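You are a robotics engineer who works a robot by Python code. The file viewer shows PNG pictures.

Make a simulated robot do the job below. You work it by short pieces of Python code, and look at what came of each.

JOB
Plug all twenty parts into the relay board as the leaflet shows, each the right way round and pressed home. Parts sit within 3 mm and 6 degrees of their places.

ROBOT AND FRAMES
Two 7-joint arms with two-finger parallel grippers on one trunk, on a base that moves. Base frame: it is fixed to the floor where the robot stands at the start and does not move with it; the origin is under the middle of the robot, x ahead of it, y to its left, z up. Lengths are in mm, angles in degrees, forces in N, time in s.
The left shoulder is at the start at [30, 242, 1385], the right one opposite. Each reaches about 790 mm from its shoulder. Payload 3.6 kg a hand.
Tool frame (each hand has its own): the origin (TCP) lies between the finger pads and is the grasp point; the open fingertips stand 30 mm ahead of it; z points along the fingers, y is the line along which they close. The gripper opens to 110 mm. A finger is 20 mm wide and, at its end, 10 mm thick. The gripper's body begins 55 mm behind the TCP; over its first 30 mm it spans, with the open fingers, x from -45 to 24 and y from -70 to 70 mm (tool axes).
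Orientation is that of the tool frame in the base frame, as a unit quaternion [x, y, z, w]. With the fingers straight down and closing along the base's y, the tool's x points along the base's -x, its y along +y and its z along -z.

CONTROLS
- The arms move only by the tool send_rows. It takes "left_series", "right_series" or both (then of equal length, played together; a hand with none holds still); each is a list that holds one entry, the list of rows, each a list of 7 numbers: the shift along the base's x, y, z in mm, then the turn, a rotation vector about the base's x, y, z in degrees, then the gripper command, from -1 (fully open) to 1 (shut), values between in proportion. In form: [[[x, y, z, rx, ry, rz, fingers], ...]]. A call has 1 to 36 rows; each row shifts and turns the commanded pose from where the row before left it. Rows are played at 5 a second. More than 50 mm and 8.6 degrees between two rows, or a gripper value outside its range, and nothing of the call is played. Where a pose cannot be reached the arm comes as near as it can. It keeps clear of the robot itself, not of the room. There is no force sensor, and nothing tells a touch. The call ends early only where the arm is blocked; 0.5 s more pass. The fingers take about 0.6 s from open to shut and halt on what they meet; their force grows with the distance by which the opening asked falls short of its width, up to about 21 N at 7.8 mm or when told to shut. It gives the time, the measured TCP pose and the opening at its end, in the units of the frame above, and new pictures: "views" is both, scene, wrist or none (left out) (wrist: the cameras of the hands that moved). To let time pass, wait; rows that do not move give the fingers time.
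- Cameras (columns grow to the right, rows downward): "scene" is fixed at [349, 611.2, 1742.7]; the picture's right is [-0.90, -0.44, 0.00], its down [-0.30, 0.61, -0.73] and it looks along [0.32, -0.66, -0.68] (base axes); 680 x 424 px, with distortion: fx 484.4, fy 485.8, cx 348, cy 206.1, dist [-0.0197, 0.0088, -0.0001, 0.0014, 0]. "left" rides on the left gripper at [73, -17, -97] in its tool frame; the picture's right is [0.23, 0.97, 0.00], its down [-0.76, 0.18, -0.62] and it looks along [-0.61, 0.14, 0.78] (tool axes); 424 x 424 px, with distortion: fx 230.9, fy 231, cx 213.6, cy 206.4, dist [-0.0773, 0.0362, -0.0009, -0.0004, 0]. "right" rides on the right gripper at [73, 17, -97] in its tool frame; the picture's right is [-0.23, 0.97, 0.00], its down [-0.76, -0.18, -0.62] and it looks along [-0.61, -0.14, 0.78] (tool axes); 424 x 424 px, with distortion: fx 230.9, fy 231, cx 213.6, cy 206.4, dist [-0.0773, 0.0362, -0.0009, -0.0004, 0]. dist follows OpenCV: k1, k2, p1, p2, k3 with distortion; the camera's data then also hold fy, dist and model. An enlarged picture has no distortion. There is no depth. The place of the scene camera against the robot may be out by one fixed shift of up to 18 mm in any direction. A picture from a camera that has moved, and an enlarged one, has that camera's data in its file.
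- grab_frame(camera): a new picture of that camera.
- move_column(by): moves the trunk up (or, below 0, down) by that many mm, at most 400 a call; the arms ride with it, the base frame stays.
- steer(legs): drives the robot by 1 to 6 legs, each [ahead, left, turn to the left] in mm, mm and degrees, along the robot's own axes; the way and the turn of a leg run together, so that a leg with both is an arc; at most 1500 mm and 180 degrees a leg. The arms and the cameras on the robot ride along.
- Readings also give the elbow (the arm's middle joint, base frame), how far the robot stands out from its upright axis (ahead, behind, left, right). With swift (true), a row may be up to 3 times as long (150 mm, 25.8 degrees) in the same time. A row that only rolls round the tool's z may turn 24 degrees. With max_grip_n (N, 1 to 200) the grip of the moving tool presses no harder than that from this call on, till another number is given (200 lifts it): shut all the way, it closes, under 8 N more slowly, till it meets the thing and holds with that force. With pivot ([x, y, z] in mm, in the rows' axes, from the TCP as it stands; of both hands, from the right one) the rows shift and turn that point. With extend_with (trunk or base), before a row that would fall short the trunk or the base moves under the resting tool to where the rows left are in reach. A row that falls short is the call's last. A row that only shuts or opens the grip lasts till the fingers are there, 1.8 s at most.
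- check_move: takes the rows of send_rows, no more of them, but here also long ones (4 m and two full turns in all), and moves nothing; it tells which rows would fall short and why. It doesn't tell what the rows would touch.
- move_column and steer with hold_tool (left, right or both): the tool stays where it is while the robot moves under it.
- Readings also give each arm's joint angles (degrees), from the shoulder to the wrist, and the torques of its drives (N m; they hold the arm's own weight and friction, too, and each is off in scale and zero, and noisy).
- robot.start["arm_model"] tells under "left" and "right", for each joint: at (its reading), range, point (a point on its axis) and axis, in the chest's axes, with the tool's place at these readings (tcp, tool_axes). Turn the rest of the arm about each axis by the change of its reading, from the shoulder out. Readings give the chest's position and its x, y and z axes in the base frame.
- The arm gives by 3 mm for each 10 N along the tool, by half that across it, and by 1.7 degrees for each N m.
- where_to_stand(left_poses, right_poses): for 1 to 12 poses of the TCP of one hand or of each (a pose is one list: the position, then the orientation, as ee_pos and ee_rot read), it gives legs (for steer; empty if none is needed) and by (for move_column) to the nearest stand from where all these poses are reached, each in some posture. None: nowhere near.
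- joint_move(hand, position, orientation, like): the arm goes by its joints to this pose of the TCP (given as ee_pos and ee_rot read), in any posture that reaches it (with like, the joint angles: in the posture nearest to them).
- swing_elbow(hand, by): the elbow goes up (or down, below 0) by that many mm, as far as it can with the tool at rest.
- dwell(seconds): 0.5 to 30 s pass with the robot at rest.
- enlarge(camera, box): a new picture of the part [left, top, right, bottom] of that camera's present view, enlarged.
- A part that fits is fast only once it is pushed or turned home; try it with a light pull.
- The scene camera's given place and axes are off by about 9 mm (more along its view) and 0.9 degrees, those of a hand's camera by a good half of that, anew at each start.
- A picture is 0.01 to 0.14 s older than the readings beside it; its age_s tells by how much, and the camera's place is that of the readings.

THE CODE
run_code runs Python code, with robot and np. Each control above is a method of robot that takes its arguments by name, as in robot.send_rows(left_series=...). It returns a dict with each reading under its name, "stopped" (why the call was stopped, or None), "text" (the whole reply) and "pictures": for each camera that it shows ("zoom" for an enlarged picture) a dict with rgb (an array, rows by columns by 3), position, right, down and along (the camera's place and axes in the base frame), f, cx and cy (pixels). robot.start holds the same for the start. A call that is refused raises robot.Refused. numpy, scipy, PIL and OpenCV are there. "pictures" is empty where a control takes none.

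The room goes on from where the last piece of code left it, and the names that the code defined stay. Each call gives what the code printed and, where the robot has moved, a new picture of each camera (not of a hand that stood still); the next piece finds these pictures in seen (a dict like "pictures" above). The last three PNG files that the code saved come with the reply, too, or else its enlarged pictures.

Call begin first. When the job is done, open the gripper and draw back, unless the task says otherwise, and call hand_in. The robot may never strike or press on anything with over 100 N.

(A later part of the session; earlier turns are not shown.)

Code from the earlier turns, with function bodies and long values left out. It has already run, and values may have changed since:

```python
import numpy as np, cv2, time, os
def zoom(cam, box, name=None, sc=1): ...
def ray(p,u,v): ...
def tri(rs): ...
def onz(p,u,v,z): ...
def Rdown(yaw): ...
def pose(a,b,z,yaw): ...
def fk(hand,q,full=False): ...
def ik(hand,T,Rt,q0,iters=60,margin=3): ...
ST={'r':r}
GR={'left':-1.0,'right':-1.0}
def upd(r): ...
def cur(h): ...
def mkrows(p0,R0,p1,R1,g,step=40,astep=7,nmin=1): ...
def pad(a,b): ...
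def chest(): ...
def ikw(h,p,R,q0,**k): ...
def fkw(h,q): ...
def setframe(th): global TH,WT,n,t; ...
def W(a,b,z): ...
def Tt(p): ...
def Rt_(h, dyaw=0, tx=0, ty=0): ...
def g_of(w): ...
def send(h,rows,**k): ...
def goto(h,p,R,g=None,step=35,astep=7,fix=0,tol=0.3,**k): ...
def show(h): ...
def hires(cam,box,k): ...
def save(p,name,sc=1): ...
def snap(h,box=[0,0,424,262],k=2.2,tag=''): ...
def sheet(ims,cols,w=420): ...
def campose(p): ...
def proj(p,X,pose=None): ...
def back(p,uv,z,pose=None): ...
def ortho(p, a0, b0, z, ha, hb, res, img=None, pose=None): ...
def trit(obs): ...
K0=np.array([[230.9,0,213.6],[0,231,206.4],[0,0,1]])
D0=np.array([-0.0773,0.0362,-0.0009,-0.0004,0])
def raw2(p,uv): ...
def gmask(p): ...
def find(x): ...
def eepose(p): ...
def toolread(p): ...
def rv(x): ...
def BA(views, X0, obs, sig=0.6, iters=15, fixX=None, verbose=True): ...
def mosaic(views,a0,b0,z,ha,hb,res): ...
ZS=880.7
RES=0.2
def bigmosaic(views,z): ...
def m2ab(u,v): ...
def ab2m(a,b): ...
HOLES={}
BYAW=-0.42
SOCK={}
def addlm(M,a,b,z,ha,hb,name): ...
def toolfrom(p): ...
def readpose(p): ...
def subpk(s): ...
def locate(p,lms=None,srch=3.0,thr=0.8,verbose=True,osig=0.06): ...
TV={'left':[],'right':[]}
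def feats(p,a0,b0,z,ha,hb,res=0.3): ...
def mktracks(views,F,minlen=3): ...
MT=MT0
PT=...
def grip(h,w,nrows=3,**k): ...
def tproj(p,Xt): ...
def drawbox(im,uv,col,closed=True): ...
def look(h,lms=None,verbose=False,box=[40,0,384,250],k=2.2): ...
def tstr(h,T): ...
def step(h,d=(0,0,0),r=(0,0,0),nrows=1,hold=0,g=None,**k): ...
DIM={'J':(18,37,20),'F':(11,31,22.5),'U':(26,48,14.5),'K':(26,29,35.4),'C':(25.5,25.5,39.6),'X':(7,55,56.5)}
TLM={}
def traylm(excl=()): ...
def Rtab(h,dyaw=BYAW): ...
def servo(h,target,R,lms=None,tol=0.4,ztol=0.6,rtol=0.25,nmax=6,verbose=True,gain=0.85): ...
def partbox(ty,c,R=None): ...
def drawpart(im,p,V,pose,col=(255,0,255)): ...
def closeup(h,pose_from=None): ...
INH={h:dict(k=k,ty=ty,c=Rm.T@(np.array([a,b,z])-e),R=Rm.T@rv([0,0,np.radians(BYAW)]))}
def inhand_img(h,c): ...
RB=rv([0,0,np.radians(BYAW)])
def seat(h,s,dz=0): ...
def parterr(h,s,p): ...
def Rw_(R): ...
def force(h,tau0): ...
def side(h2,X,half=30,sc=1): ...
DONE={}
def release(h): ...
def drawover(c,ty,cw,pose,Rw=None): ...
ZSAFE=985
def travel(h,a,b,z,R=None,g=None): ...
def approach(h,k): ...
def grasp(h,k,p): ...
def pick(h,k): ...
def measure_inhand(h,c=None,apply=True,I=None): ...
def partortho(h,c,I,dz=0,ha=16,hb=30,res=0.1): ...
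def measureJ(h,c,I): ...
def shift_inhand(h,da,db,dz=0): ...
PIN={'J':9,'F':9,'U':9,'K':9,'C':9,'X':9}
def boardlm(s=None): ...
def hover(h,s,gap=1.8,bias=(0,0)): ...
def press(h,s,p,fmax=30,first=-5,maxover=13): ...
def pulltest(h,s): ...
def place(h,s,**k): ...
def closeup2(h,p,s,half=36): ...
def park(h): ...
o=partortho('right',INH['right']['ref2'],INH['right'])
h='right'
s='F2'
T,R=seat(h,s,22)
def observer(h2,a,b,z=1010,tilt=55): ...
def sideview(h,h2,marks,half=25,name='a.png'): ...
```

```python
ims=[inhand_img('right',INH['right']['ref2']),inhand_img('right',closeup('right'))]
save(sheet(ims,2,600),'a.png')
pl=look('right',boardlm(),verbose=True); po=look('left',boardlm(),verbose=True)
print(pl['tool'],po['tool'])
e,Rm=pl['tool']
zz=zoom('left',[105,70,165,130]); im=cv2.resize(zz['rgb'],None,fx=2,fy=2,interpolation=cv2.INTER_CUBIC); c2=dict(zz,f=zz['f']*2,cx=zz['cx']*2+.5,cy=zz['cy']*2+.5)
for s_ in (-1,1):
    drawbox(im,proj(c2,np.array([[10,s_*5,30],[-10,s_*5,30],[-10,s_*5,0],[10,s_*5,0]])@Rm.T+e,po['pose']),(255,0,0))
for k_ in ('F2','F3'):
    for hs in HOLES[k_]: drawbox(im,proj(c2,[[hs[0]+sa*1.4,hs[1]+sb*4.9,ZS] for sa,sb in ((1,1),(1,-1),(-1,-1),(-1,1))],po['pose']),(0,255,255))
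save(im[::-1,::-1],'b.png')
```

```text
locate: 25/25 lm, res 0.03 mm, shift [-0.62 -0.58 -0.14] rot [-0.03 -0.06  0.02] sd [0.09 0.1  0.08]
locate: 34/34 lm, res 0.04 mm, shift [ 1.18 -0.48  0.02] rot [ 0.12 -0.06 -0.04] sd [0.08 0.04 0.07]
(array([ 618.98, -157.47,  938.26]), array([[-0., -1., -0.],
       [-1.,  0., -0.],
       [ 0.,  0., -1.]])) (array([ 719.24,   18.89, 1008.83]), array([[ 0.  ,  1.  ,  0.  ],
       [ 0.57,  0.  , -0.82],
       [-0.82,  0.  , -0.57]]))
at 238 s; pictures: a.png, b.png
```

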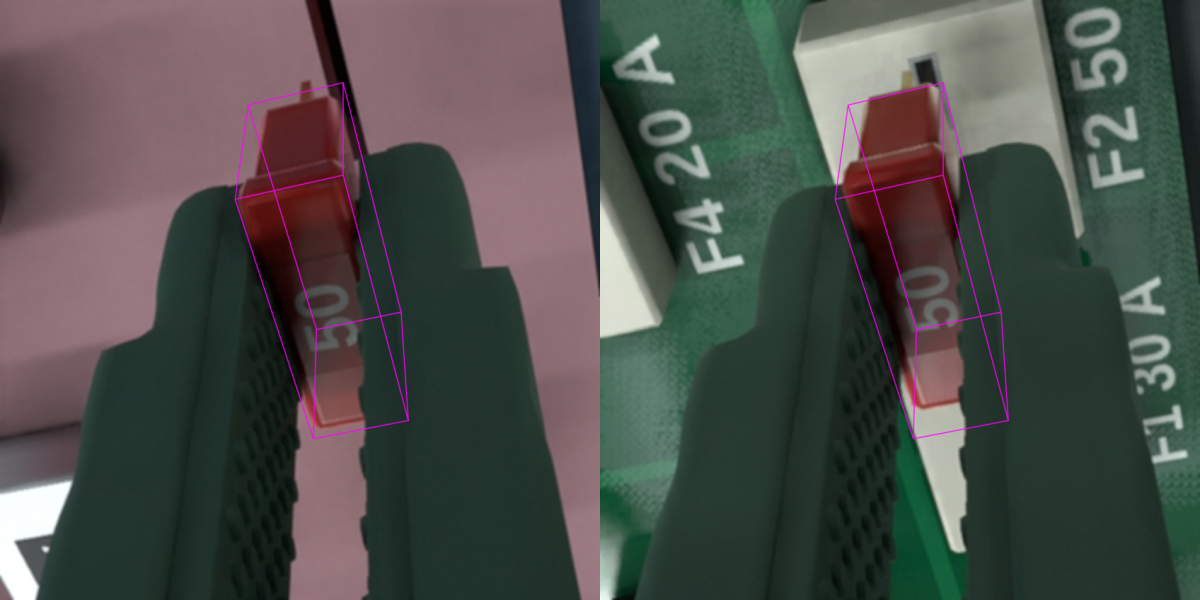

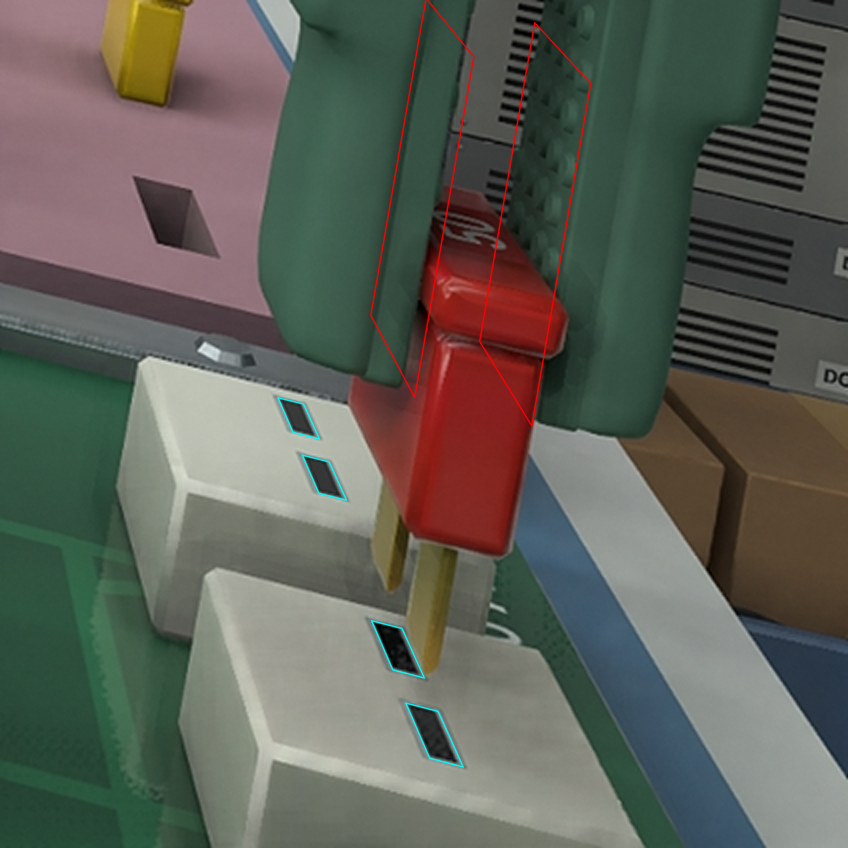

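```python
cr=closeup('right'); crs=dict(cr,f=cr['f']*600/424,cx=(cr['cx']+.5)*600/424-.5,cy=(cr['cy']+.5)*600/424-.5,pose=pl['pose']); cl=dict(c2,pose=po['pose'])
for nme,(u1,u2) in dict(label=((323,299),(847-471,847-232)),blade_far=((306,72),(847-388,847-578))).items():
    Xp,er=trit([(crs,u1),(cl,u2)]); print(nme,Xp,Rm.T@(Xp-e),er)
for uv in ((847-430,847-678),(847-391,847-592),(847-440,847-545),(847-510,847-553),(847-415,847-535)):
    C,Rc=po['pose']; d=Rc@[(uv[0]-cl['cx'])/cl['f'],(uv[1]-cl['cy'])/cl['f'],1]
    print([Rm.T@(C+d*((e[1]+bb-C[1])/d[1])-e) for bb in (14,12,-4)])
print(ST['r']['right_width'])
```

```text
label [ 619.37 -157.26  920.71] [-0.28 -0.42 17.55] [np.float64(0.30685416003843335), np.float64(0.30685416003827637)]
blade_far [ 618.78 -168.24  884.91] [10.56  0.08 53.39] [np.float64(0.6431665811961508), np.float64(0.6431665811962365)]
[array([-14.21,  -0.87,  51.47]), array([-12.21,  -0.32,  52.27]), array([ 3.77,  4.08, 58.7 ])]
[array([-14.2 ,  -5.21,  45.23]), array([-12.2 ,  -4.69,  45.99]), array([ 3.79, -0.54, 52.07])]
[array([-14.17,  -1.91,  40.36]), array([-12.17,  -1.36,  41.09]), array([ 3.82,  2.98, 46.89])]
[array([-14.15,   3.84,  39.59]), array([-12.15,   4.42,  40.31]), array([ 3.84,  9.09, 46.07])]
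[array([-14.18,  -4.07,  40.05]), array([-12.18,  -3.54,  40.77]), array([ 3.81,  0.68, 46.56])]
10.0
at 238 s; pictures: 1061_zoom.png
```

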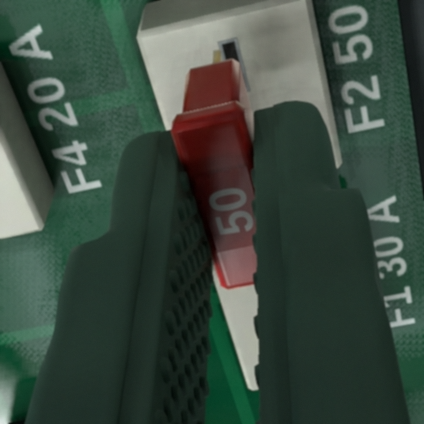

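```python
PIN['F']=12
INH['right']['c']=np.array([-0.15,-0.3,17.55])
measure_inhand('right',apply=False)
T,R=seat(h,s,14.2)
p=servo(h,T,R,boardlm(s),rtol=0.45,tol=0.35,ztol=0.7,nmax=3)
print(parterr(h,s,p),ST['r']['time'])
measure_inhand('right',apply=False)
sideview('right','left',[(0,8),(0,-8)])
```

```text
in-hand shift (a,b,score) [[0.03, 0.11, 0.76]]
  servo 0 err [-1.64  2.1  -3.31] rot [ 0.08 -0.09 -0.25] nlm 24
  servo 1 err [-0.72  0.03 -1.06] rot [ 0.09 -0.09 -0.26] nlm 24
  servo 2 err [-0.41  0.7  -0.55] rot [ 0.09 -0.13  0.27] nlm 25
  servo 3 err [-0.   -0.05  0.08] rot [-0.24  0.22  0.24] nlm 24
(array([ 0.16,  0.22, 14.13]), array([ 0.24, -0.22, -0.24])) 239.7
in-hand shift (a,b,score) [[0.04, 0.11, 0.76]]
locate: 24/24 lm, res 0.03 mm, shift [0.37 0.02 1.08] rot [-0.06  0.01 -0.01] sd [0.09 0.1  0.08]
locate: 34/34 lm, res 0.04 mm, shift [ 1.12 -0.56 -0.27] rot [ 0.01 -0.09 -0.01] sd [0.08 0.05 0.07]
at 240 s; pictures: scene, right, a.png
```

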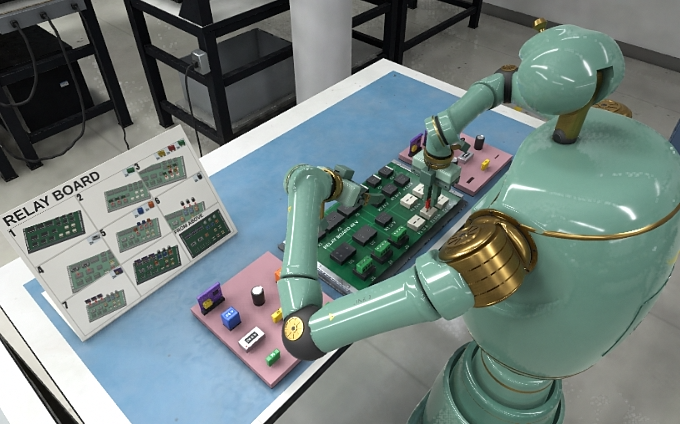

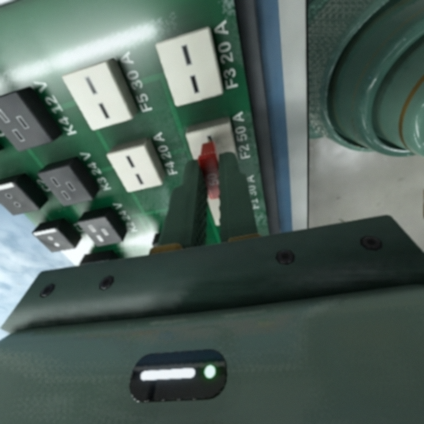

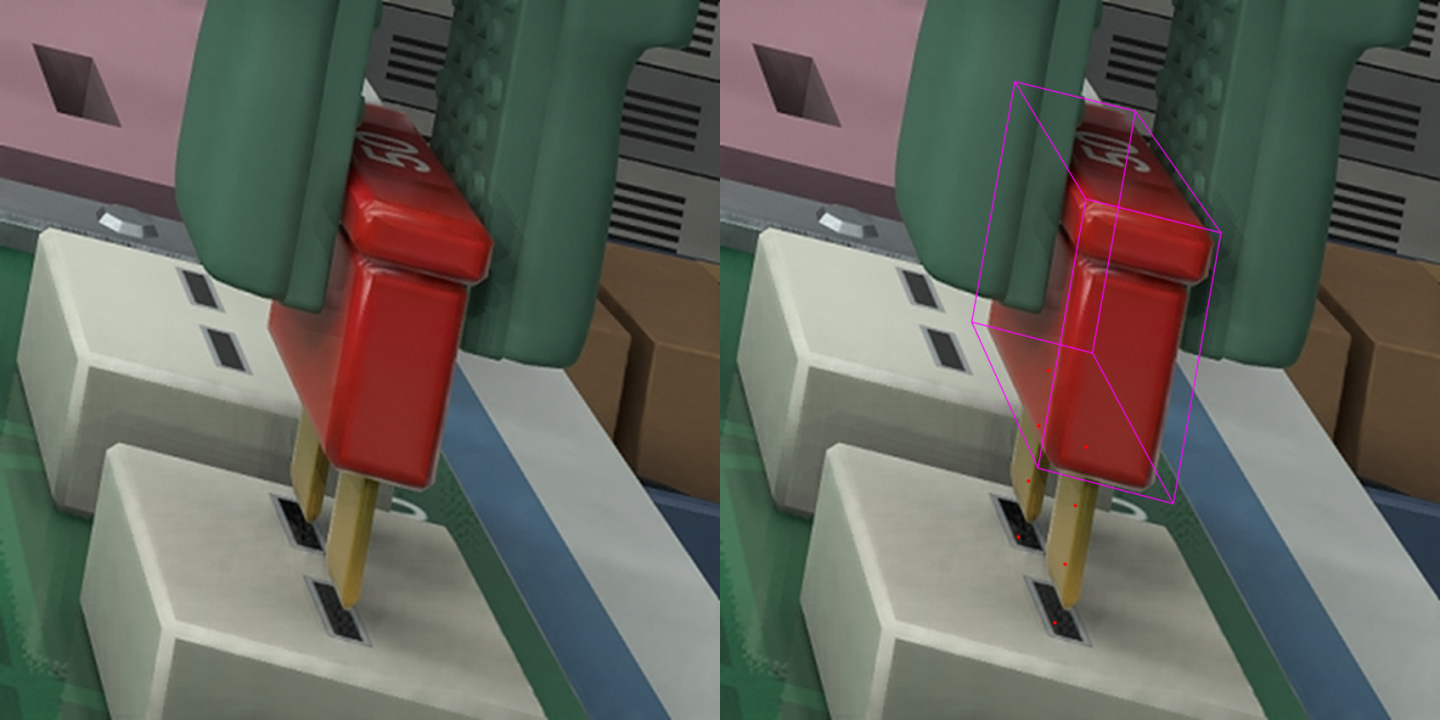

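```python
def track_z(h,verbose=True):
    # the held part can only slide along the fingers: turn the label's shift into a shift along tool z
    I=INH[h]; c=closeup(h)
    ty,a,b,z=PT[I['k']]; cw=np.array([a,b,z]); g=c['rgb'].min(2).astype(np.float32); best=None
    if not TLM[I['k']] or ty=='J': return None
    Rr=RB@I['R'].T; pose=(cw+Rr@(MT[h][0]-I['c']),Rr@MT[h][1]); out=[]
    for l in TLM[I['k']][:2]:
        o=ortho(c,*l['X'],l['ha']+2,l['hb']+7,RES,img=g,pose=pose); s_=cv2.matchTemplate(o,l['T'],cv2.TM_CCOEFF_NORMED); pk=subpk(s_)
        if pk is None or pk[2]<0.6: continue
        d=np.array([-(pk[1]-(s_.shape[0]-1)/2)*RES,-(pk[0]-(s_.shape[1]-1)/2)*RES,0]); dt=Rr.T@d; v=MT[h][0]-(I['c']+Rr.T@(l['X']-cw))
        out.append(dt[0]*(-v[2])/v[0])
    if not out: print('  track: label not found'); return None
    dz=float(np.mean(out))
    if abs(dz)>0.35: I['c']=I['c']+[0,0,dz]; print('  slid along fingers by %.2f'%dz,I['c'])
    return dz
def press(h,s,p,fmax=30,first=-5,maxover=13):
    I=INH[h]; tau0=np.array(ST['r'][h+'_joint torques']); e,_=parterr(h,s,p); cmd=p['tool'][0][2]; last=e[2]; I['tau0']=tau0; ok=False
    for i in range(16):
        dz=first if i==0 else (-3 if last>2.5 else -2.5)
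        step(h,(0,0,dz),nrows=2 if i==0 else 1,hold=1); cmd+=dz
        p=look(h,boardlm(s)); track_z(h); e,r_=parterr(h,s,p); F=force(h,tau0); I['e']=e; over=p['tool'][0][2]-cmd; I['over']=over; tip=p['tool'][0][2]-30-ZS
        print('  over %.1f'%over,'part',e,'rot',r_,'nlm',p['nlm'],'F',F,'tip %.1f'%tip)
        if e[2]<0.9 and last-e[2]<0.25 and over>6.5: ok=True; break
        if F[2]>fmax or over>maxover or np.abs(e[:2]).max()>2 or e[2]<-1.6 or tip<0.8: print('  stop: check'); break
        last=e[2]
    return ok
def pulltest(h,s):
    I=INH[h]; e0=I['e']
    step(h,(0,0,I['over']),nrows=3); step(h,(0,0,2),hold=2)
    p=look(h,boardlm(s)); track_z(h); e,r_=parterr(h,s,p); F=force(h,I['tau0']); print('  pull: part',e,'rot',r_,'F',F)
    im=inhand_img(h,closeup(h))
    step(h,(0,0,-2),hold=1)
    return e[2]-e0[2]<0.6,im
ok=press(h,s,p); print(ok)
sideview('right','left',[(0,8),(0,-8)])
save(inhand_img(h,closeup(h)),'b.png',0.6)
```

```text
over 0.8 part [-0.14  0.38  9.89] rot [ 0.27 -0.03 -0.21] nlm 22 F [ 1.31  2.64 -2.96] tip 19.9
  over 2.1 part [-0.16  0.41  8.21] rot [ 0.23 -0.13 -0.2 ] nlm 23 F [0.3  1.68 1.82] tip 18.3
  over 2.9 part [-0.16  0.43  5.98] rot [ 0.22 -0.16 -0.15] nlm 22 F [-0.61  1.29  4.1 ] tip 16.0
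  over 4.7 part [-0.11  0.43  4.84] rot [ 0.24 -0.2  -0.15] nlm 22 F [-0.39  1.25  8.21] tip 14.9
  over 5.2 part [0.01 0.44 2.3 ] rot [ 0.22 -0.19 -0.15] nlm 21 F [-0.54  2.16  7.7 ] tip 12.3
  over 5.6 part [0.09 0.44 0.2 ] rot [ 0.24 -0.21 -0.15] nlm 21 F [-1.66 -0.19 13.09] tip 10.3
  over 8.0 part [0.13 0.43 0.15] rot [ 0.35 -0.42 -0.16] nlm 22 F [ 1.66  4.07 13.83] tip 10.2
True
locate: 22/22 lm, res 0.02 mm, shift [ 0.41  0.22 -0.31] rot [-0.04  0.02 -0.02] sd [0.08 0.1  0.08]
locate: 30/30 lm, res 0.03 mm, shift [ 0.06 -0.64 -0.8 ] rot [ 0.05 -0.06 -0.02] sd [0.08 0.05 0.08]
at 244 s; pictures: scene, right, a.png, b.png
```

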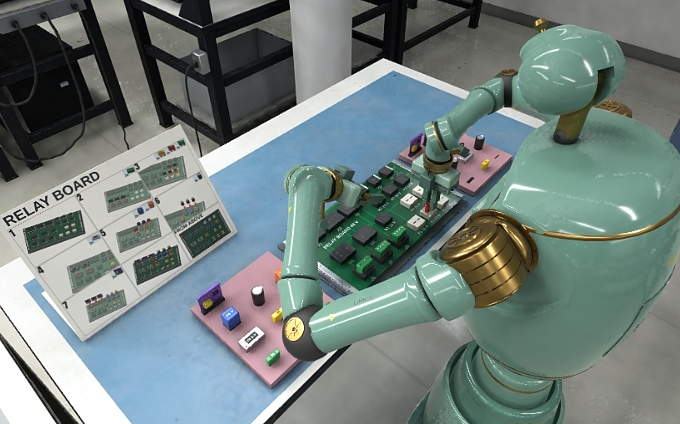

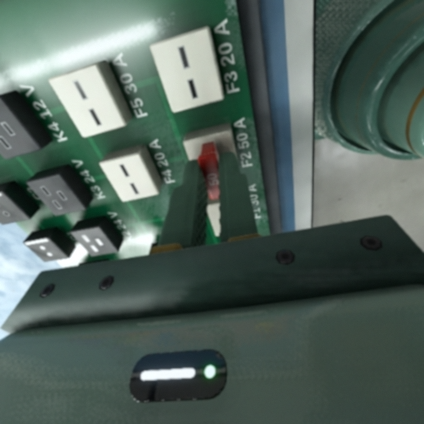

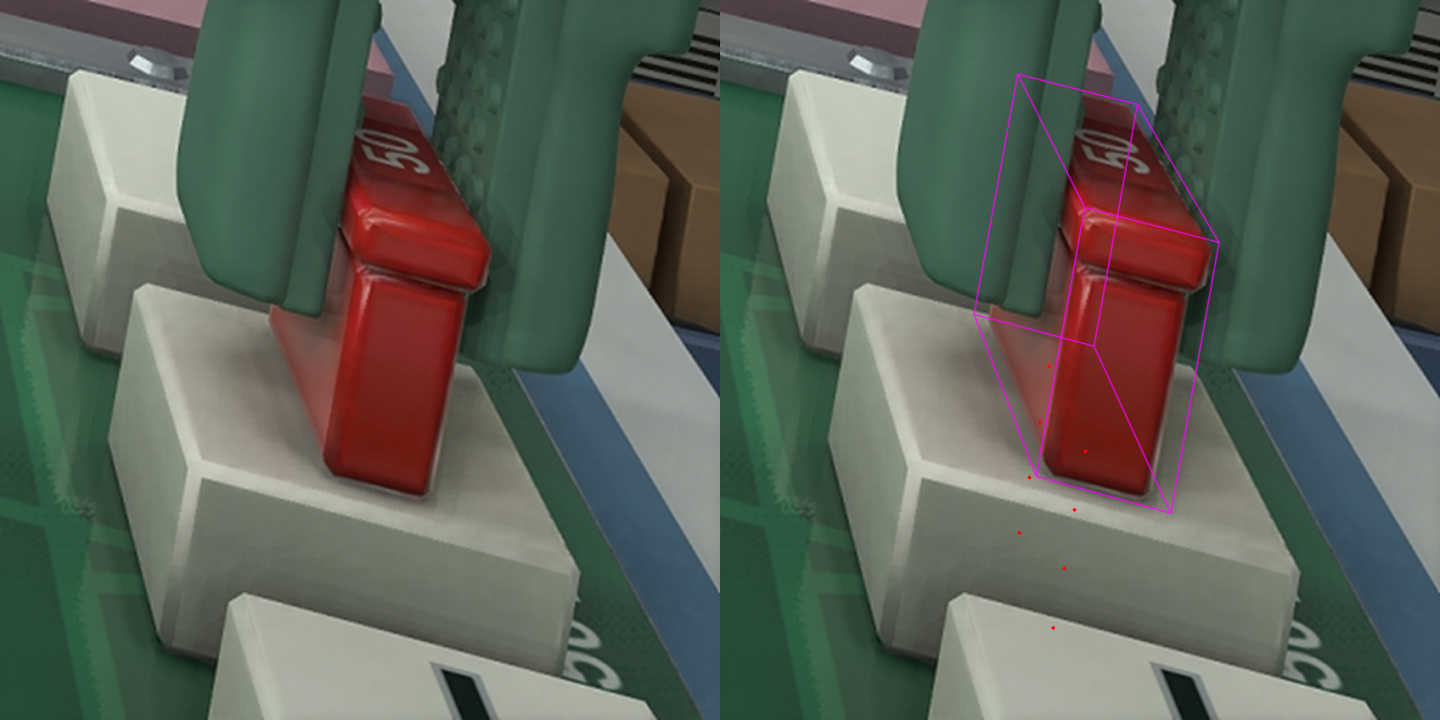

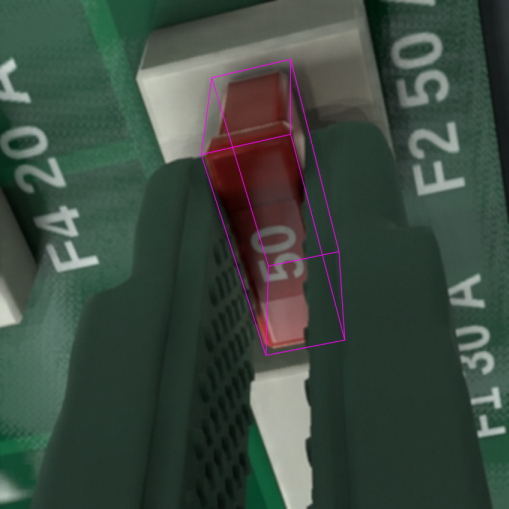

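```python
ok,im=pulltest(h,s); print(ok)
assert ok
release(h); DONE[s]=INH[h]['k']
pick('right','Ry')
measure_inhand('right')
def carry(h,a,b,z,R,stepmm=18):
    # gentle, eased moves with slip checks
    def eased(p1):
        p0,R0=cur(h); d=p1-p0; L_=np.linalg.norm(d); k_=max(3,int(np.ceil(L_/stepmm*1.35)))
        w=np.minimum(np.minimum(np.arange(k_)+0.6,k_-0.4-np.arange(k_)),3.0); w=w/w.sum(); r_=np.degrees((R*R0.inv()).as_rotvec())
        r=send(h,[list(d*x)+list(r_*x)+[GR[h]] for x in w])
        if r['stopped'] or np.abs(cur(h)[0]-p1).max()>6: raise RuntimeError('short '+r['text'])
        dz=track_z(h); print('  carried to',Tt(cur(h)[0]),'slip',dz,'w',r[h+'_width']); return dz
    e=Tt(cur(h)[0])
    eased(W(e[0],e[1],ZSAFE)); eased(W(a,b,ZSAFE)); eased(W(a,b,z))
s='F3'
T,R=seat(h,s,12+14); carry(h,*T,Rw_(R))
save(inhand_img(h,closeup(h)),'b.png',0.6)
```

```text
pull: part [0.2  0.43 0.2 ] rot [ 0.3  -0.04 -0.19] F [-1.3   1.59 -8.92]
True
  servo 0 err [ 0.23  2.3  -0.75] rot [-0.13 -0.07  0.09] nlm 3
  servo 1 err [ 0.04  0.71 -0.71] rot [-0.1   0.03  0.11] nlm 3
  servo 2 err [-0.45  0.71 -0.37] rot [ 0.27 -0.43  0.15] nlm 3
  servo 3 err [ 0.44 -0.96 -0.42] rot [ 0.36  0.27 -0.44] nlm 3
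  servo 0 err [ 0.03 -0.68 -0.39] rot [ 0.32  0.21 -0.41] nlm 3
  servo 1 err [-0.16  0.04 -0.2 ] rot [-0.05 -0.1   0.13] nlm 3
locate: 3/3 lm, res 0.03 mm, shift [-0.03 -0.47  0.78] rot [ 0.01  0.   -0.01] sd [0.28 0.25 0.36]
width 10.0 in hand [-0.05  0.52 12.91]
width 10.2
in-hand shift (a,b,score) []
  track: label not found
  carried to [ 605.44 -430.47  982.8 ] slip None w 10.2
  track: label not found
  carried to [ 619.17 -209.69  987.5 ] slip None w 10.2
  track: label not found
  carried to [ 615.96 -207.76  939.8 ] slip None w 10.2
at 264 s; pictures: scene, right, a.png, b.png
```

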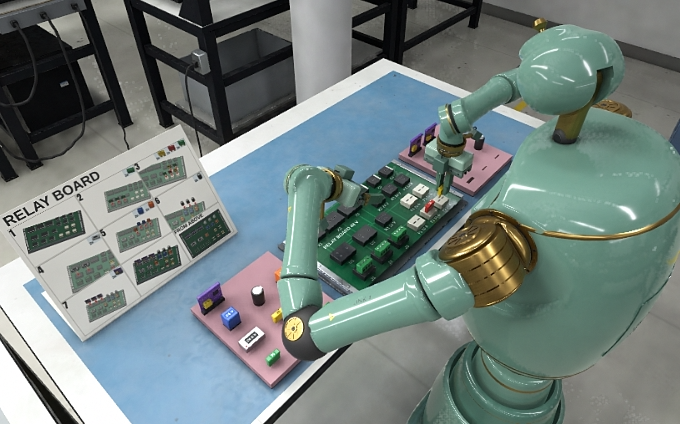

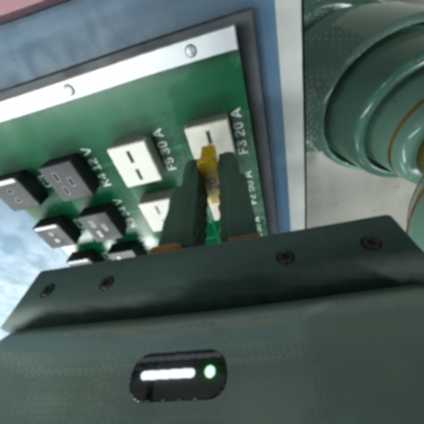

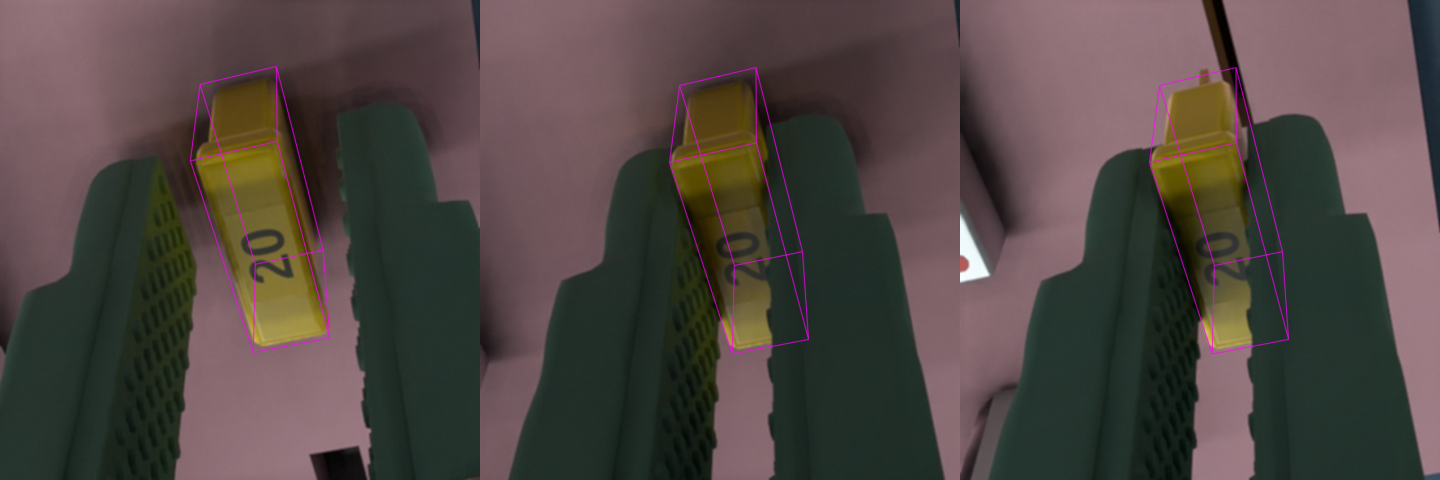

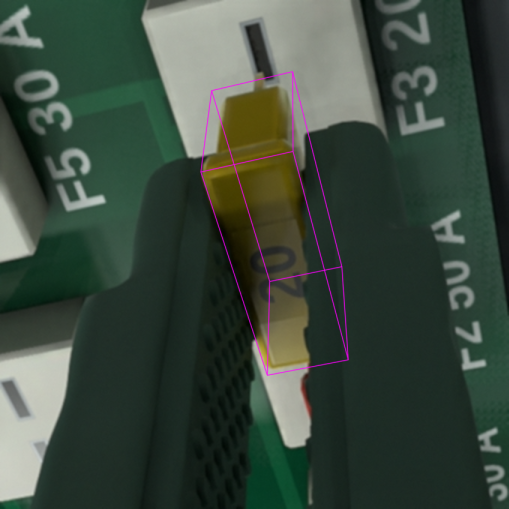

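```python
HT={}
def gray(k,rgb): return (rgb[...,1] if k in('Ly','Ry') else rgb.min(2)).astype(np.float32)
for k,(ty,a,b,z) in PT.items():
    vs=TV['left' if k[0]=='L' else 'right']; L_=[]
    specs={'J':[],'F':[(0.5,0,0,3.0,5.4)],'U':[(0,0,0,8.4,15.4)],'K':[(0,0,0,5,10.6)],'C':[(0,0,-0.2,8,11)],'X':[]}[ty]
    for da,db,dz,ha,hb in specs:
        m=mosaic(vs,a+da,b+db,z+dz,ha,hb,RES)
        L_.append(dict(X=np.array([a+da,b+db,z+dz]),ha=(m.shape[0]-1)/2*RES,hb=(m.shape[1]-1)/2*RES,T=gray(k,m),name=k))
    HT[k]=L_
def label_shift(h,c=None,sb=7):
    I=INH[h]; c=closeup(h) if c is None else c
    ty,a,b,z=PT[I['k']]; cw=np.array([a,b,z]); g=gray(I['k'],c['rgb'])
    if not HT[I['k']]: return None
    Rr=RB@I['R'].T; pose=(cw+Rr@(MT[h][0]-I['c']),Rr@MT[h][1]); l=HT[I['k']][0]
    o=ortho(c,*l['X'],l['ha']+2,l['hb']+sb,RES,img=g,pose=pose); T=l['T']
    hp=lambda x: x/(cv2.GaussianBlur(x,(0,0),12)+5)
    s_=cv2.matchTemplate(hp(o),hp(T),cv2.TM_CCOEFF_NORMED); pk=subpk(s_)
    if pk is None or pk[2]<0.6: print('  label not found',pk); return None
    d=np.array([-(pk[1]-(s_.shape[0]-1)/2)*RES,-(pk[0]-(s_.shape[1]-1)/2)*RES,0]); return Rr.T@d,pk[2]
def measure_inhand(h,c=None,apply=True):
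    o=label_shift(h,c,3)
    if o is None: return
    print('in-hand shift (tool)',o[0],'score %.2f'%o[1])
    if apply: INH[h]['c']=INH[h]['c']+o[0]; print('  c',INH[h]['c'])
def track_z(h):
    I=INH[h]; o=label_shift(h)
    if o is None: return None
    v=MT[h][0]-I['c']; dz=float(o[0][0]*(-v[2])/v[0])
    if abs(dz)>0.35: I['c']=I['c']+[0,0,dz]; print('  slid along fingers by %.2f'%dz,I['c'])
    return round(dz,2)
measure_inhand('right',INH['right']['ref2']); print(track_z('right'))
sideview('right','left',[(0,8),(0,-8)])
```

```text
in-hand shift (tool) [-0.2  -0.34  0.  ] score 0.68
  c [-0.25 -0.34 12.91]
-0.02
locate: 18/18 lm, res 0.03 mm, shift [ 0.03  0.23 -0.13] rot [-0.06 -0.1  -0.03] sd [0.12 0.11 0.1 ]
locate: 33/33 lm, res 0.04 mm, shift [-0.36 -0.43 -0.03] rot [ 0.01 -0.03  0.05] sd [0.08 0.05 0.07]
at 264 s; pictures: a.png
```

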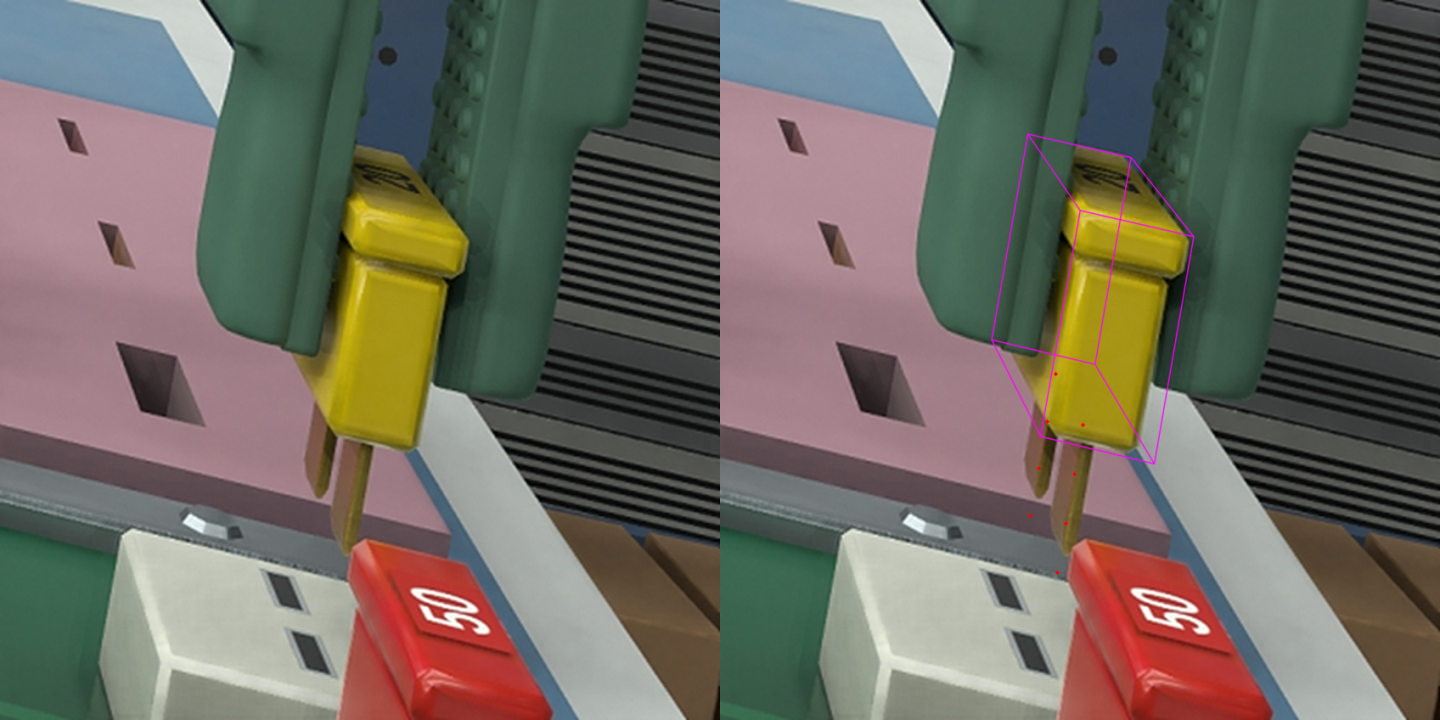

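```python
def hover(h,s,gap=1.8,carry_=True):
    pl_=PIN[INH[h]['ty']]
    if carry_:
        T,R=seat(h,s,pl_+12); carry(h,*T,Rw_(R))
    T,R=seat(h,s,pl_+10)
    p=servo(h,T,R,boardlm(),rtol=0.6,tol=1.0,ztol=4,nmax=2); track_z(h)
    T,R=seat(h,s,pl_+gap)
    step(h,T-p['tool'][0]+[0,0,0.3],nrows=3,hold=1)
    p=servo(h,T,R,boardlm(s),rtol=0.45,tol=0.35,ztol=0.7,nmax=8); track_z(h)
    e,r_=parterr(h,s,p); print('hover',e,r_)
    if np.abs(e[:2]).max()>0.7 or p['nlm']<3: raise RuntimeError('not aligned')
    return p
def place(h,s,carry_=True,**k):
    p=hover(h,s,carry_=carry_); ims=[inhand_img(h,closeup(h))]
    ok=press(h,s,p,**k); ims.append(inhand_img(h,closeup(h)))
    if ok:
        ok,im=pulltest(h,s); ims.append(im)
    if ok:
        release(h); DONE[s]=INH[h]['k']; p=look(h,boardlm()); ims.append(drawover(closeup2(h,p,s),INH[h]['ty'],np.array([*SOCK[s],ZS+DIM[INH[h]['ty']][2]]),p['pose']))
    print('placed' if ok else 'NOT placed',s); save(sheet(ims,4,360),'b.png'); return ok
place('right','F3',carry_=False)
```

```text
servo 0 err [ 0.51 -1.94 -2.07] rot [-0.02 -0.1   0.22] nlm 18
  servo 1 err [-0.03 -0.43 -1.2 ] rot [-0.   -0.05  0.23] nlm 17
  servo 0 err [ 0.14 -0.12 -0.75] rot [ 0.01 -0.06  0.19] nlm 16
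  servo 1 err [-0.96  0.75 -0.34] rot [ 0.   -0.06  0.19] nlm 16
  servo 2 err [-0.74 -0.    0.16] rot [ 0.01 -0.04  0.22] nlm 16
  servo 3 err [0.46 0.64 0.18] rot [-0.04 -0.05 -0.27] nlm 15
  servo 4 err [ 0.06 -0.91 -0.44] rot [-0.02 -0.04 -0.3 ] nlm 15
  servo 5 err [ 0.43 -0.01  0.1 ] rot [0.08 0.43 0.11] nlm 15
  servo 6 err [0.4  0.13 0.25] rot [0.04 0.34 0.08] nlm 15
  servo 7 err [-0.17  0.39 -0.23] rot [-0.38 -0.03  0.06] nlm 16
  servo 8 err [ 0.14 -0.27 -0.46] rot [ 0.37 -0.06  0.09] nlm 16
hover [-0.18  0.04 14.26] [-0.37  0.06 -0.09]
  label not found (np.float32(34.930588), np.float32(9.985979), 0.5908053517341614)
  over 0.2 part [0.06 0.65 9.5 ] rot [-0.39  0.05 -0.06] nlm 14 F [-1.32 -3.31  4.77] tip 14.9
  label not found (np.float32(34.967926), np.float32(9.906035), 0.5879192352294922)
  over 1.9 part [0.01 0.5  8.14] rot [-0.38 -0.08 -0.07] nlm 14 F [ 0.14 -3.18  6.42] tip 13.6
  over 2.4 part [0.03 0.36 5.66] rot [-0.27 -0.05 -0.07] nlm 14 F [-0.12 -1.37  7.97] tip 11.1
  over 4.1 part [0.02 0.37 4.34] rot [-0.3  -0.12 -0.04] nlm 14 F [-0.35 -0.97 12.5 ] tip 9.8
  over 4.5 part [0.05 0.3  1.77] rot [-0.27 -0.06 -0.02] nlm 14 F [-2.21 -1.82 13.04] tip 7.2
  over 5.1 part [ 0.08  0.3  -0.14] rot [-0.29  0.02 -0.03] nlm 14 F [-2.48 -3.02 13.22] tip 5.3
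  over 7.6 part [ 0.1   0.28 -0.12] rot [-0.23 -0.15 -0.03] nlm 14 F [-1.45 -2.18 20.41] tip 5.3
  pull: part [ 0.12  0.25 -0.07] rot [-0.14  0.11 -0.04] F [-0.39  0.31 -3.13]
placed F3
at 278 s; pictures: scene, right, b.png
```

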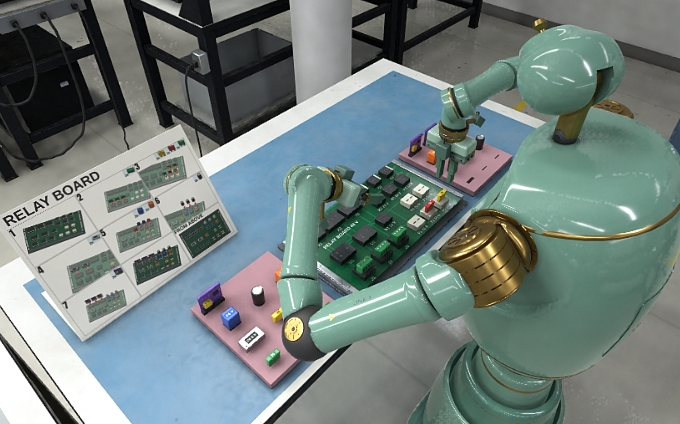

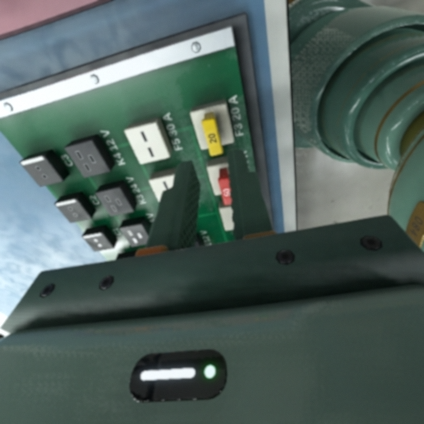

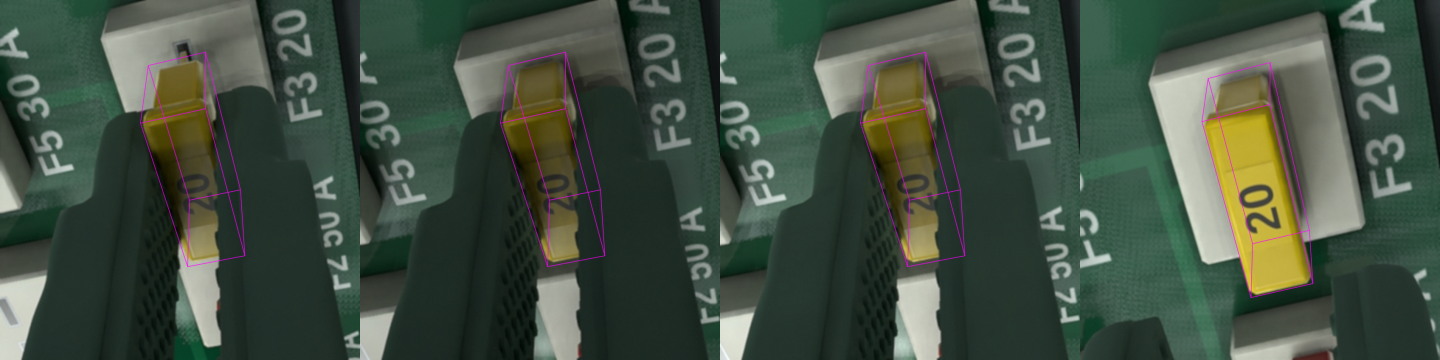

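```python
park('right')
goto('left',W(720,80,1020),Rt_('left',0,-55,0)); goto('left',W(700,150,1010),Rt_('left',BYAW))
p0,R0=cur('left')
for s_ in ('F1','F4','F5','K2','C1','X1'):
    rows=mkrows(p0,R0,W(*SOCK[s_],985),Rt_('left',BYAW),GR['left'])+[[0,0,-40,0,0,0,GR['left']]]*2
    print(s_,robot.check_move(left_series=[rows])['text'], ikw('left',W(*SOCK[s_],915),Rt_('left'),ST['r']['left_joint angles']))
pick('left','Lg1'); measure_inhand('left')
```

```text
F1 every row is in reach (array([  79.53,    5.95,  -86.73,  106.12,  112.24, -118.65,   49.1 ]), True)
F4 every row is in reach (array([  78.82,   -4.95,  -82.13,   82.62,  109.51, -119.01,   35.68]), True)
F5 every row is in reach (array([  78.76,  -15.94,  -81.38,   68.52,  106.63, -117.64,   31.76]), True)
K2 every row is in reach (array([  78.26,    1.63,  -76.97,   77.66,  108.22, -119.85,   23.43]), True)
C1 every row is in reach (array([  79.13,   -4.34,  -72.01,   59.28,  103.15, -117.98,    9.23]), True)
X1 every row is in reach (array([  73.22,   32.19,  -67.97,   92.64,  110.87, -121.76,    7.01]), True)
  servo 0 err [-2.19  1.91 -1.  ] rot [ 0.13 -0.12  0.17] nlm 4
  servo 1 err [-0.67  0.92 -0.74] rot [ 0.14 -0.09  0.15] nlm 4
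  servo 2 err [-0.94  0.91 -0.37] rot [ 0.15 -0.08  0.15] nlm 4
  servo 3 err [-0.09 -0.88  0.11] rot [ 0.17 -0.12  0.18] nlm 4
  servo 0 err [ 0.82 -0.75 -1.15] rot [ 0.17 -0.13  0.17] nlm 4
  servo 1 err [ 0.18  0.09 -0.85] rot [-0.22  0.3  -0.35] nlm 4
  servo 2 err [-0.29  0.03  0.79] rot [ 0.06 -0.1   0.1 ] nlm 4
  servo 3 err [0.08 0.64 0.15] rot [ 0.13 -0.06  0.12] nlm 4
  servo 4 err [ 0.4 -0.1  0.3] rot [ 0.11 -0.1   0.12] nlm 4
locate: 3/3 lm, res 0.04 mm, shift [ 0.27 -0.06  0.15] rot [ 0.01  0.   -0.02] sd [0.3  0.26 0.41]
width 10.0 in hand [ 0.06 -0.21 12.68]
width 10.0
in-hand shift (tool) [ 2.02 -0.26  0.  ] score 0.88
  c [ 2.09 -0.26 12.68]
at 294 s; pictures: scene, right, left, a.png
```

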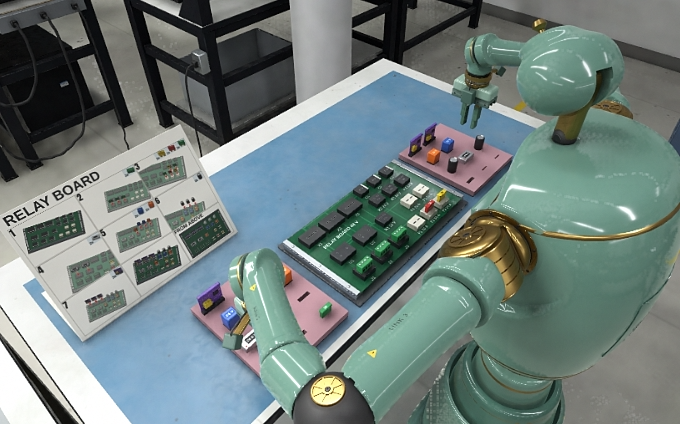

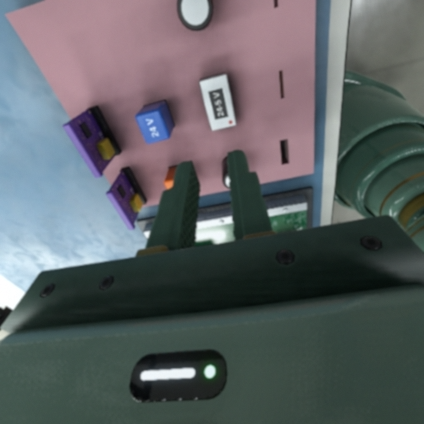

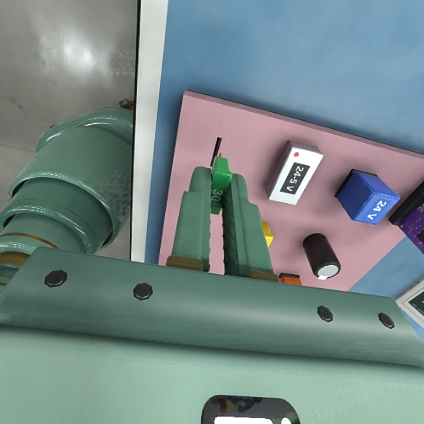

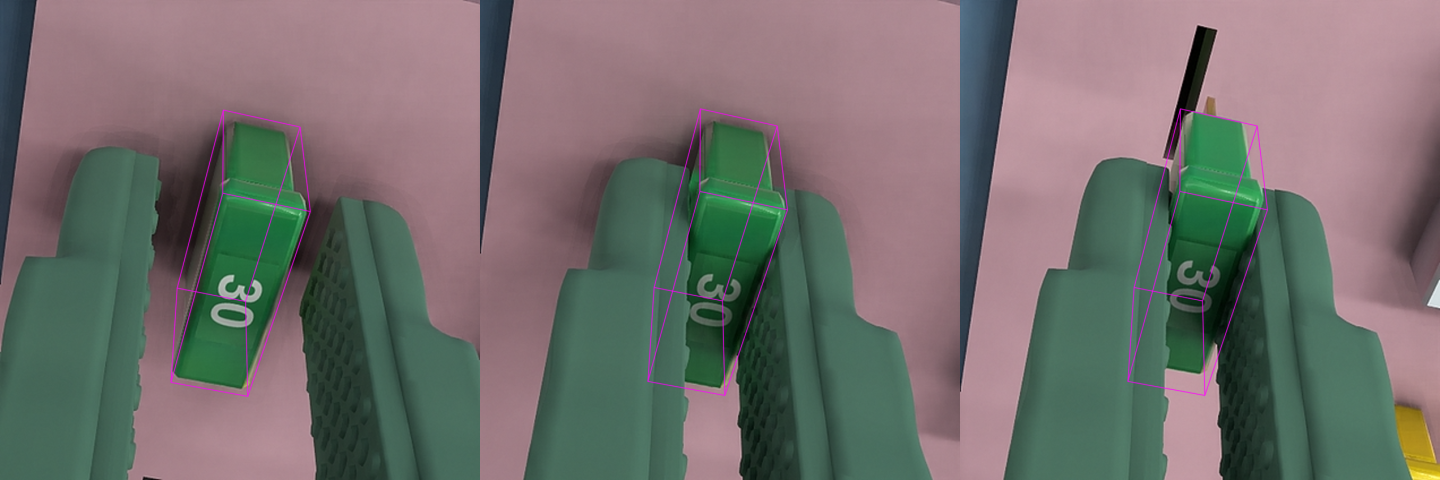

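```python
h='left'; INH[h]['c']=np.array([0.06,0,12.68]); measure_inhand(h,INH[h]['ref']); print(track_z(h),track_z(h),INH[h]['c'])
r=step(h,(0,0,0),nrows=4); print(track_z(h),INH[h]['c'],r['left_width'])
r=step(h,(0,0,0),nrows=4); print(track_z(h),INH[h]['c'],r['left_width'])
save(inhand_img(h,closeup(h)),'b.png',0.6)
```

```text
in-hand shift (tool) [-0.09  0.3  -0.  ] score 0.89
  c [-0.03  0.3  12.68]
  slid along fingers by 2.98 [-0.03  0.3  15.66]
2.98 0.09 [-0.03  0.3  15.66]
0.09 [-0.03  0.3  15.66] 10.0
0.09 [-0.03  0.3  15.66] 10.0
at 296 s; pictures: scene, b.png
```

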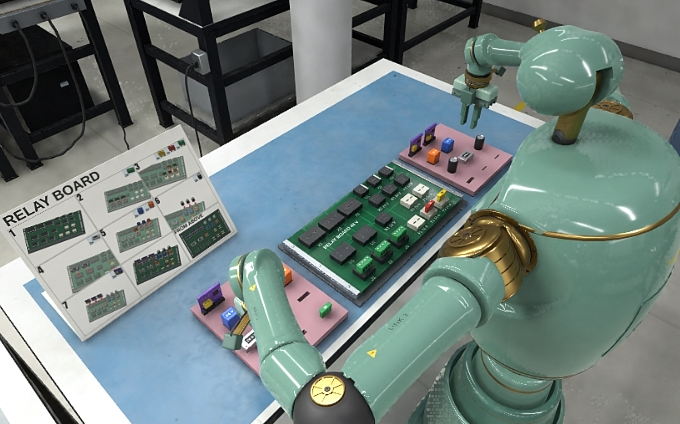

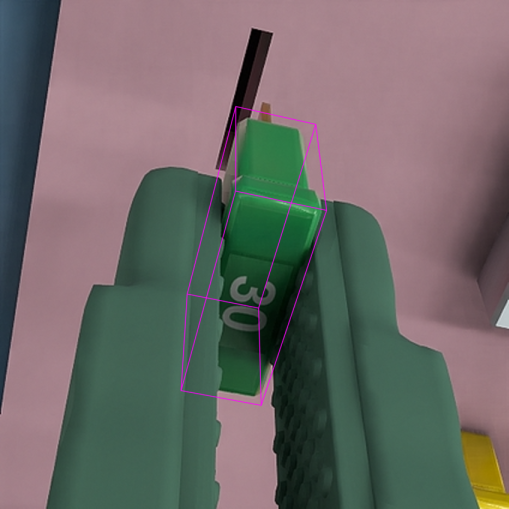

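```python
def pick(h,k):
    ims=grasp(h,k,approach(h,k)); measure_inhand(h,INH[h]['ref']); track_z(h); ims[2]=inhand_img(h,INH[h]['ref2']); save(sheet(ims,3,400),'a.png')
place('left','F1')
```

```text
carried to [612.56 395.31 984.4 ] slip 0.09 w 10.0
  carried to [617.14 -99.36 983.3 ] slip 0.06 w 10.0
  carried to [ 617.42 -101.56  945.6 ] slip 0.07 w 10.0
  servo 0 err [-0.21  0.89 -3.72] rot [-0.14 -0.09 -0.21] nlm 20
  servo 0 err [-0.21 -1.25  1.05] rot [-0.14 -0.07 -0.19] nlm 16
  servo 1 err [ 1.01 -0.61  0.16] rot [-0.12 -0.09 -0.15] nlm 15
  servo 2 err [-0.1   0.13 -0.33] rot [0.19 0.26 0.29] nlm 16
hover [ 0.27 -0.26 14.13] [-0.19 -0.26 -0.29]
  over 0.6 part [0.35 0.07 9.7 ] rot [-0.28 -0.23 -0.31] nlm 16 F [-1.94  1.85  4.17] tip 17.9
  over 1.4 part [ 0.37 -0.02  7.51] rot [-0.23 -0.18 -0.32] nlm 16 F [-1.75  2.79  4.59] tip 15.7
  over 2.9 part [ 0.35 -0.03  5.98] rot [-0.27 -0.23 -0.27] nlm 16 F [-1.98  3.96  8.84] tip 14.1
  over 4.8 part [ 0.34 -0.06  4.98] rot [-0.26 -0.29 -0.27] nlm 16 F [-3.55  7.64 15.56] tip 13.1
  over 4.6 part [ 0.32 -0.08  1.69] rot [-0.14 -0.37 -0.27] nlm 14 F [-1.22  7.14 12.08] tip 9.8
  over 5.9 part [ 0.31 -0.07  0.55] rot [-0.11 -0.4  -0.27] nlm 15 F [ 0.09  6.01 13.29] tip 8.7
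  over 8.4 part [ 0.32 -0.08  0.53] rot [-0.19 -0.36 -0.31] nlm 15 F [-1.6   4.55 18.64] tip 8.7
  pull: part [ 0.31 -0.11  0.55] rot [-0.08 -0.26 -0.26] F [-0.28  6.57 -2.34]
placed F1
at 317 s; pictures: scene, left, b.png
```

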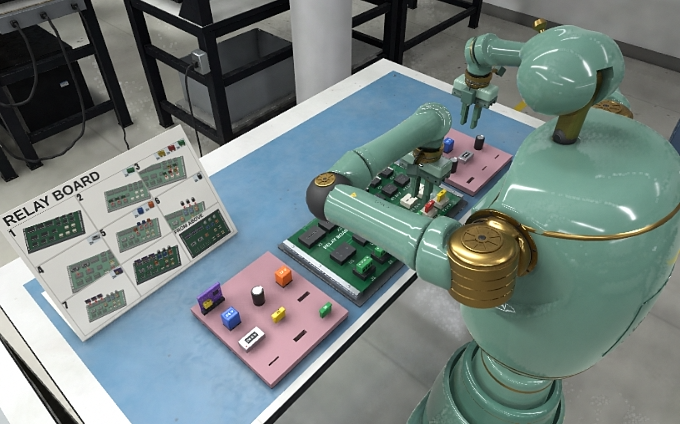

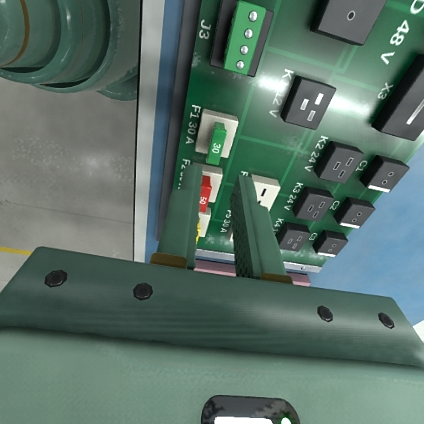

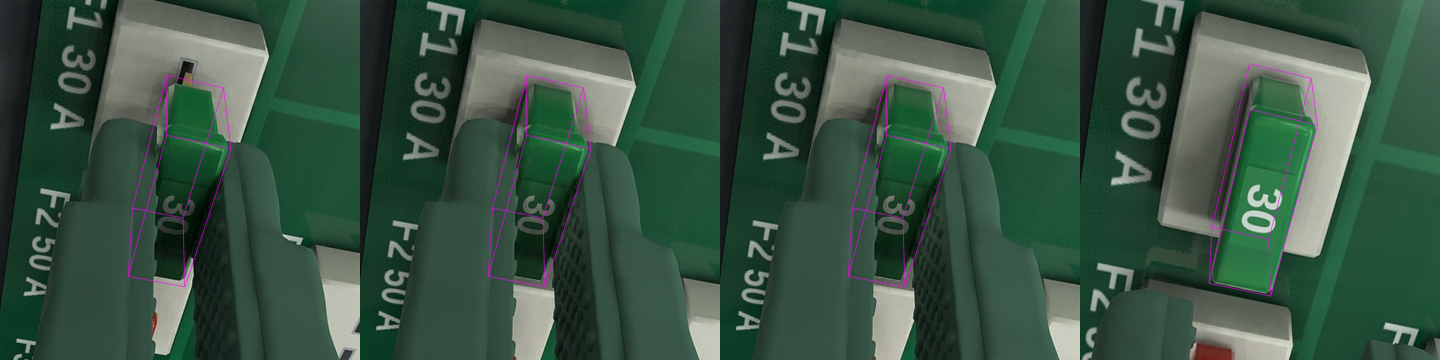

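```python
pick('left','Ly')
```

```text
servo 0 err [ 1.13 -0.73 -2.  ] rot [ 0.1  -0.17 -0.08] nlm 4
  servo 1 err [0.74 0.57 0.09] rot [-0.15  0.12 -0.06] nlm 4
  servo 2 err [0.75 0.23 0.09] rot [-0.14  0.13 -0.07] nlm 4
  servo 3 err [ 0.34  0.15 -0.52] rot [-0.16  0.1  -0.09] nlm 4
  servo 0 err [ 0.24 -0.3   0.02] rot [-0.16  0.1  -0.13] nlm 2
locate: 1/1 lm, res 0.00 mm, shift [ 0.78 -0.24  0.15] rot [-0.   -0.01  0.  ] sd [0.22 0.16 0.98]
locate: 1/1 lm, res 0.00 mm, shift [ 0.78 -0.24  0.16] rot [-0.   -0.01  0.  ] sd [0.22 0.16 0.98]
width 10.0 in hand [-0.26  0.61 12.57]
width 10.0
in-hand shift (tool) [0.45 0.06 0.  ] score 0.91
  c [ 0.19  0.06 12.57]
at 327 s; pictures: scene, left, a.png
```

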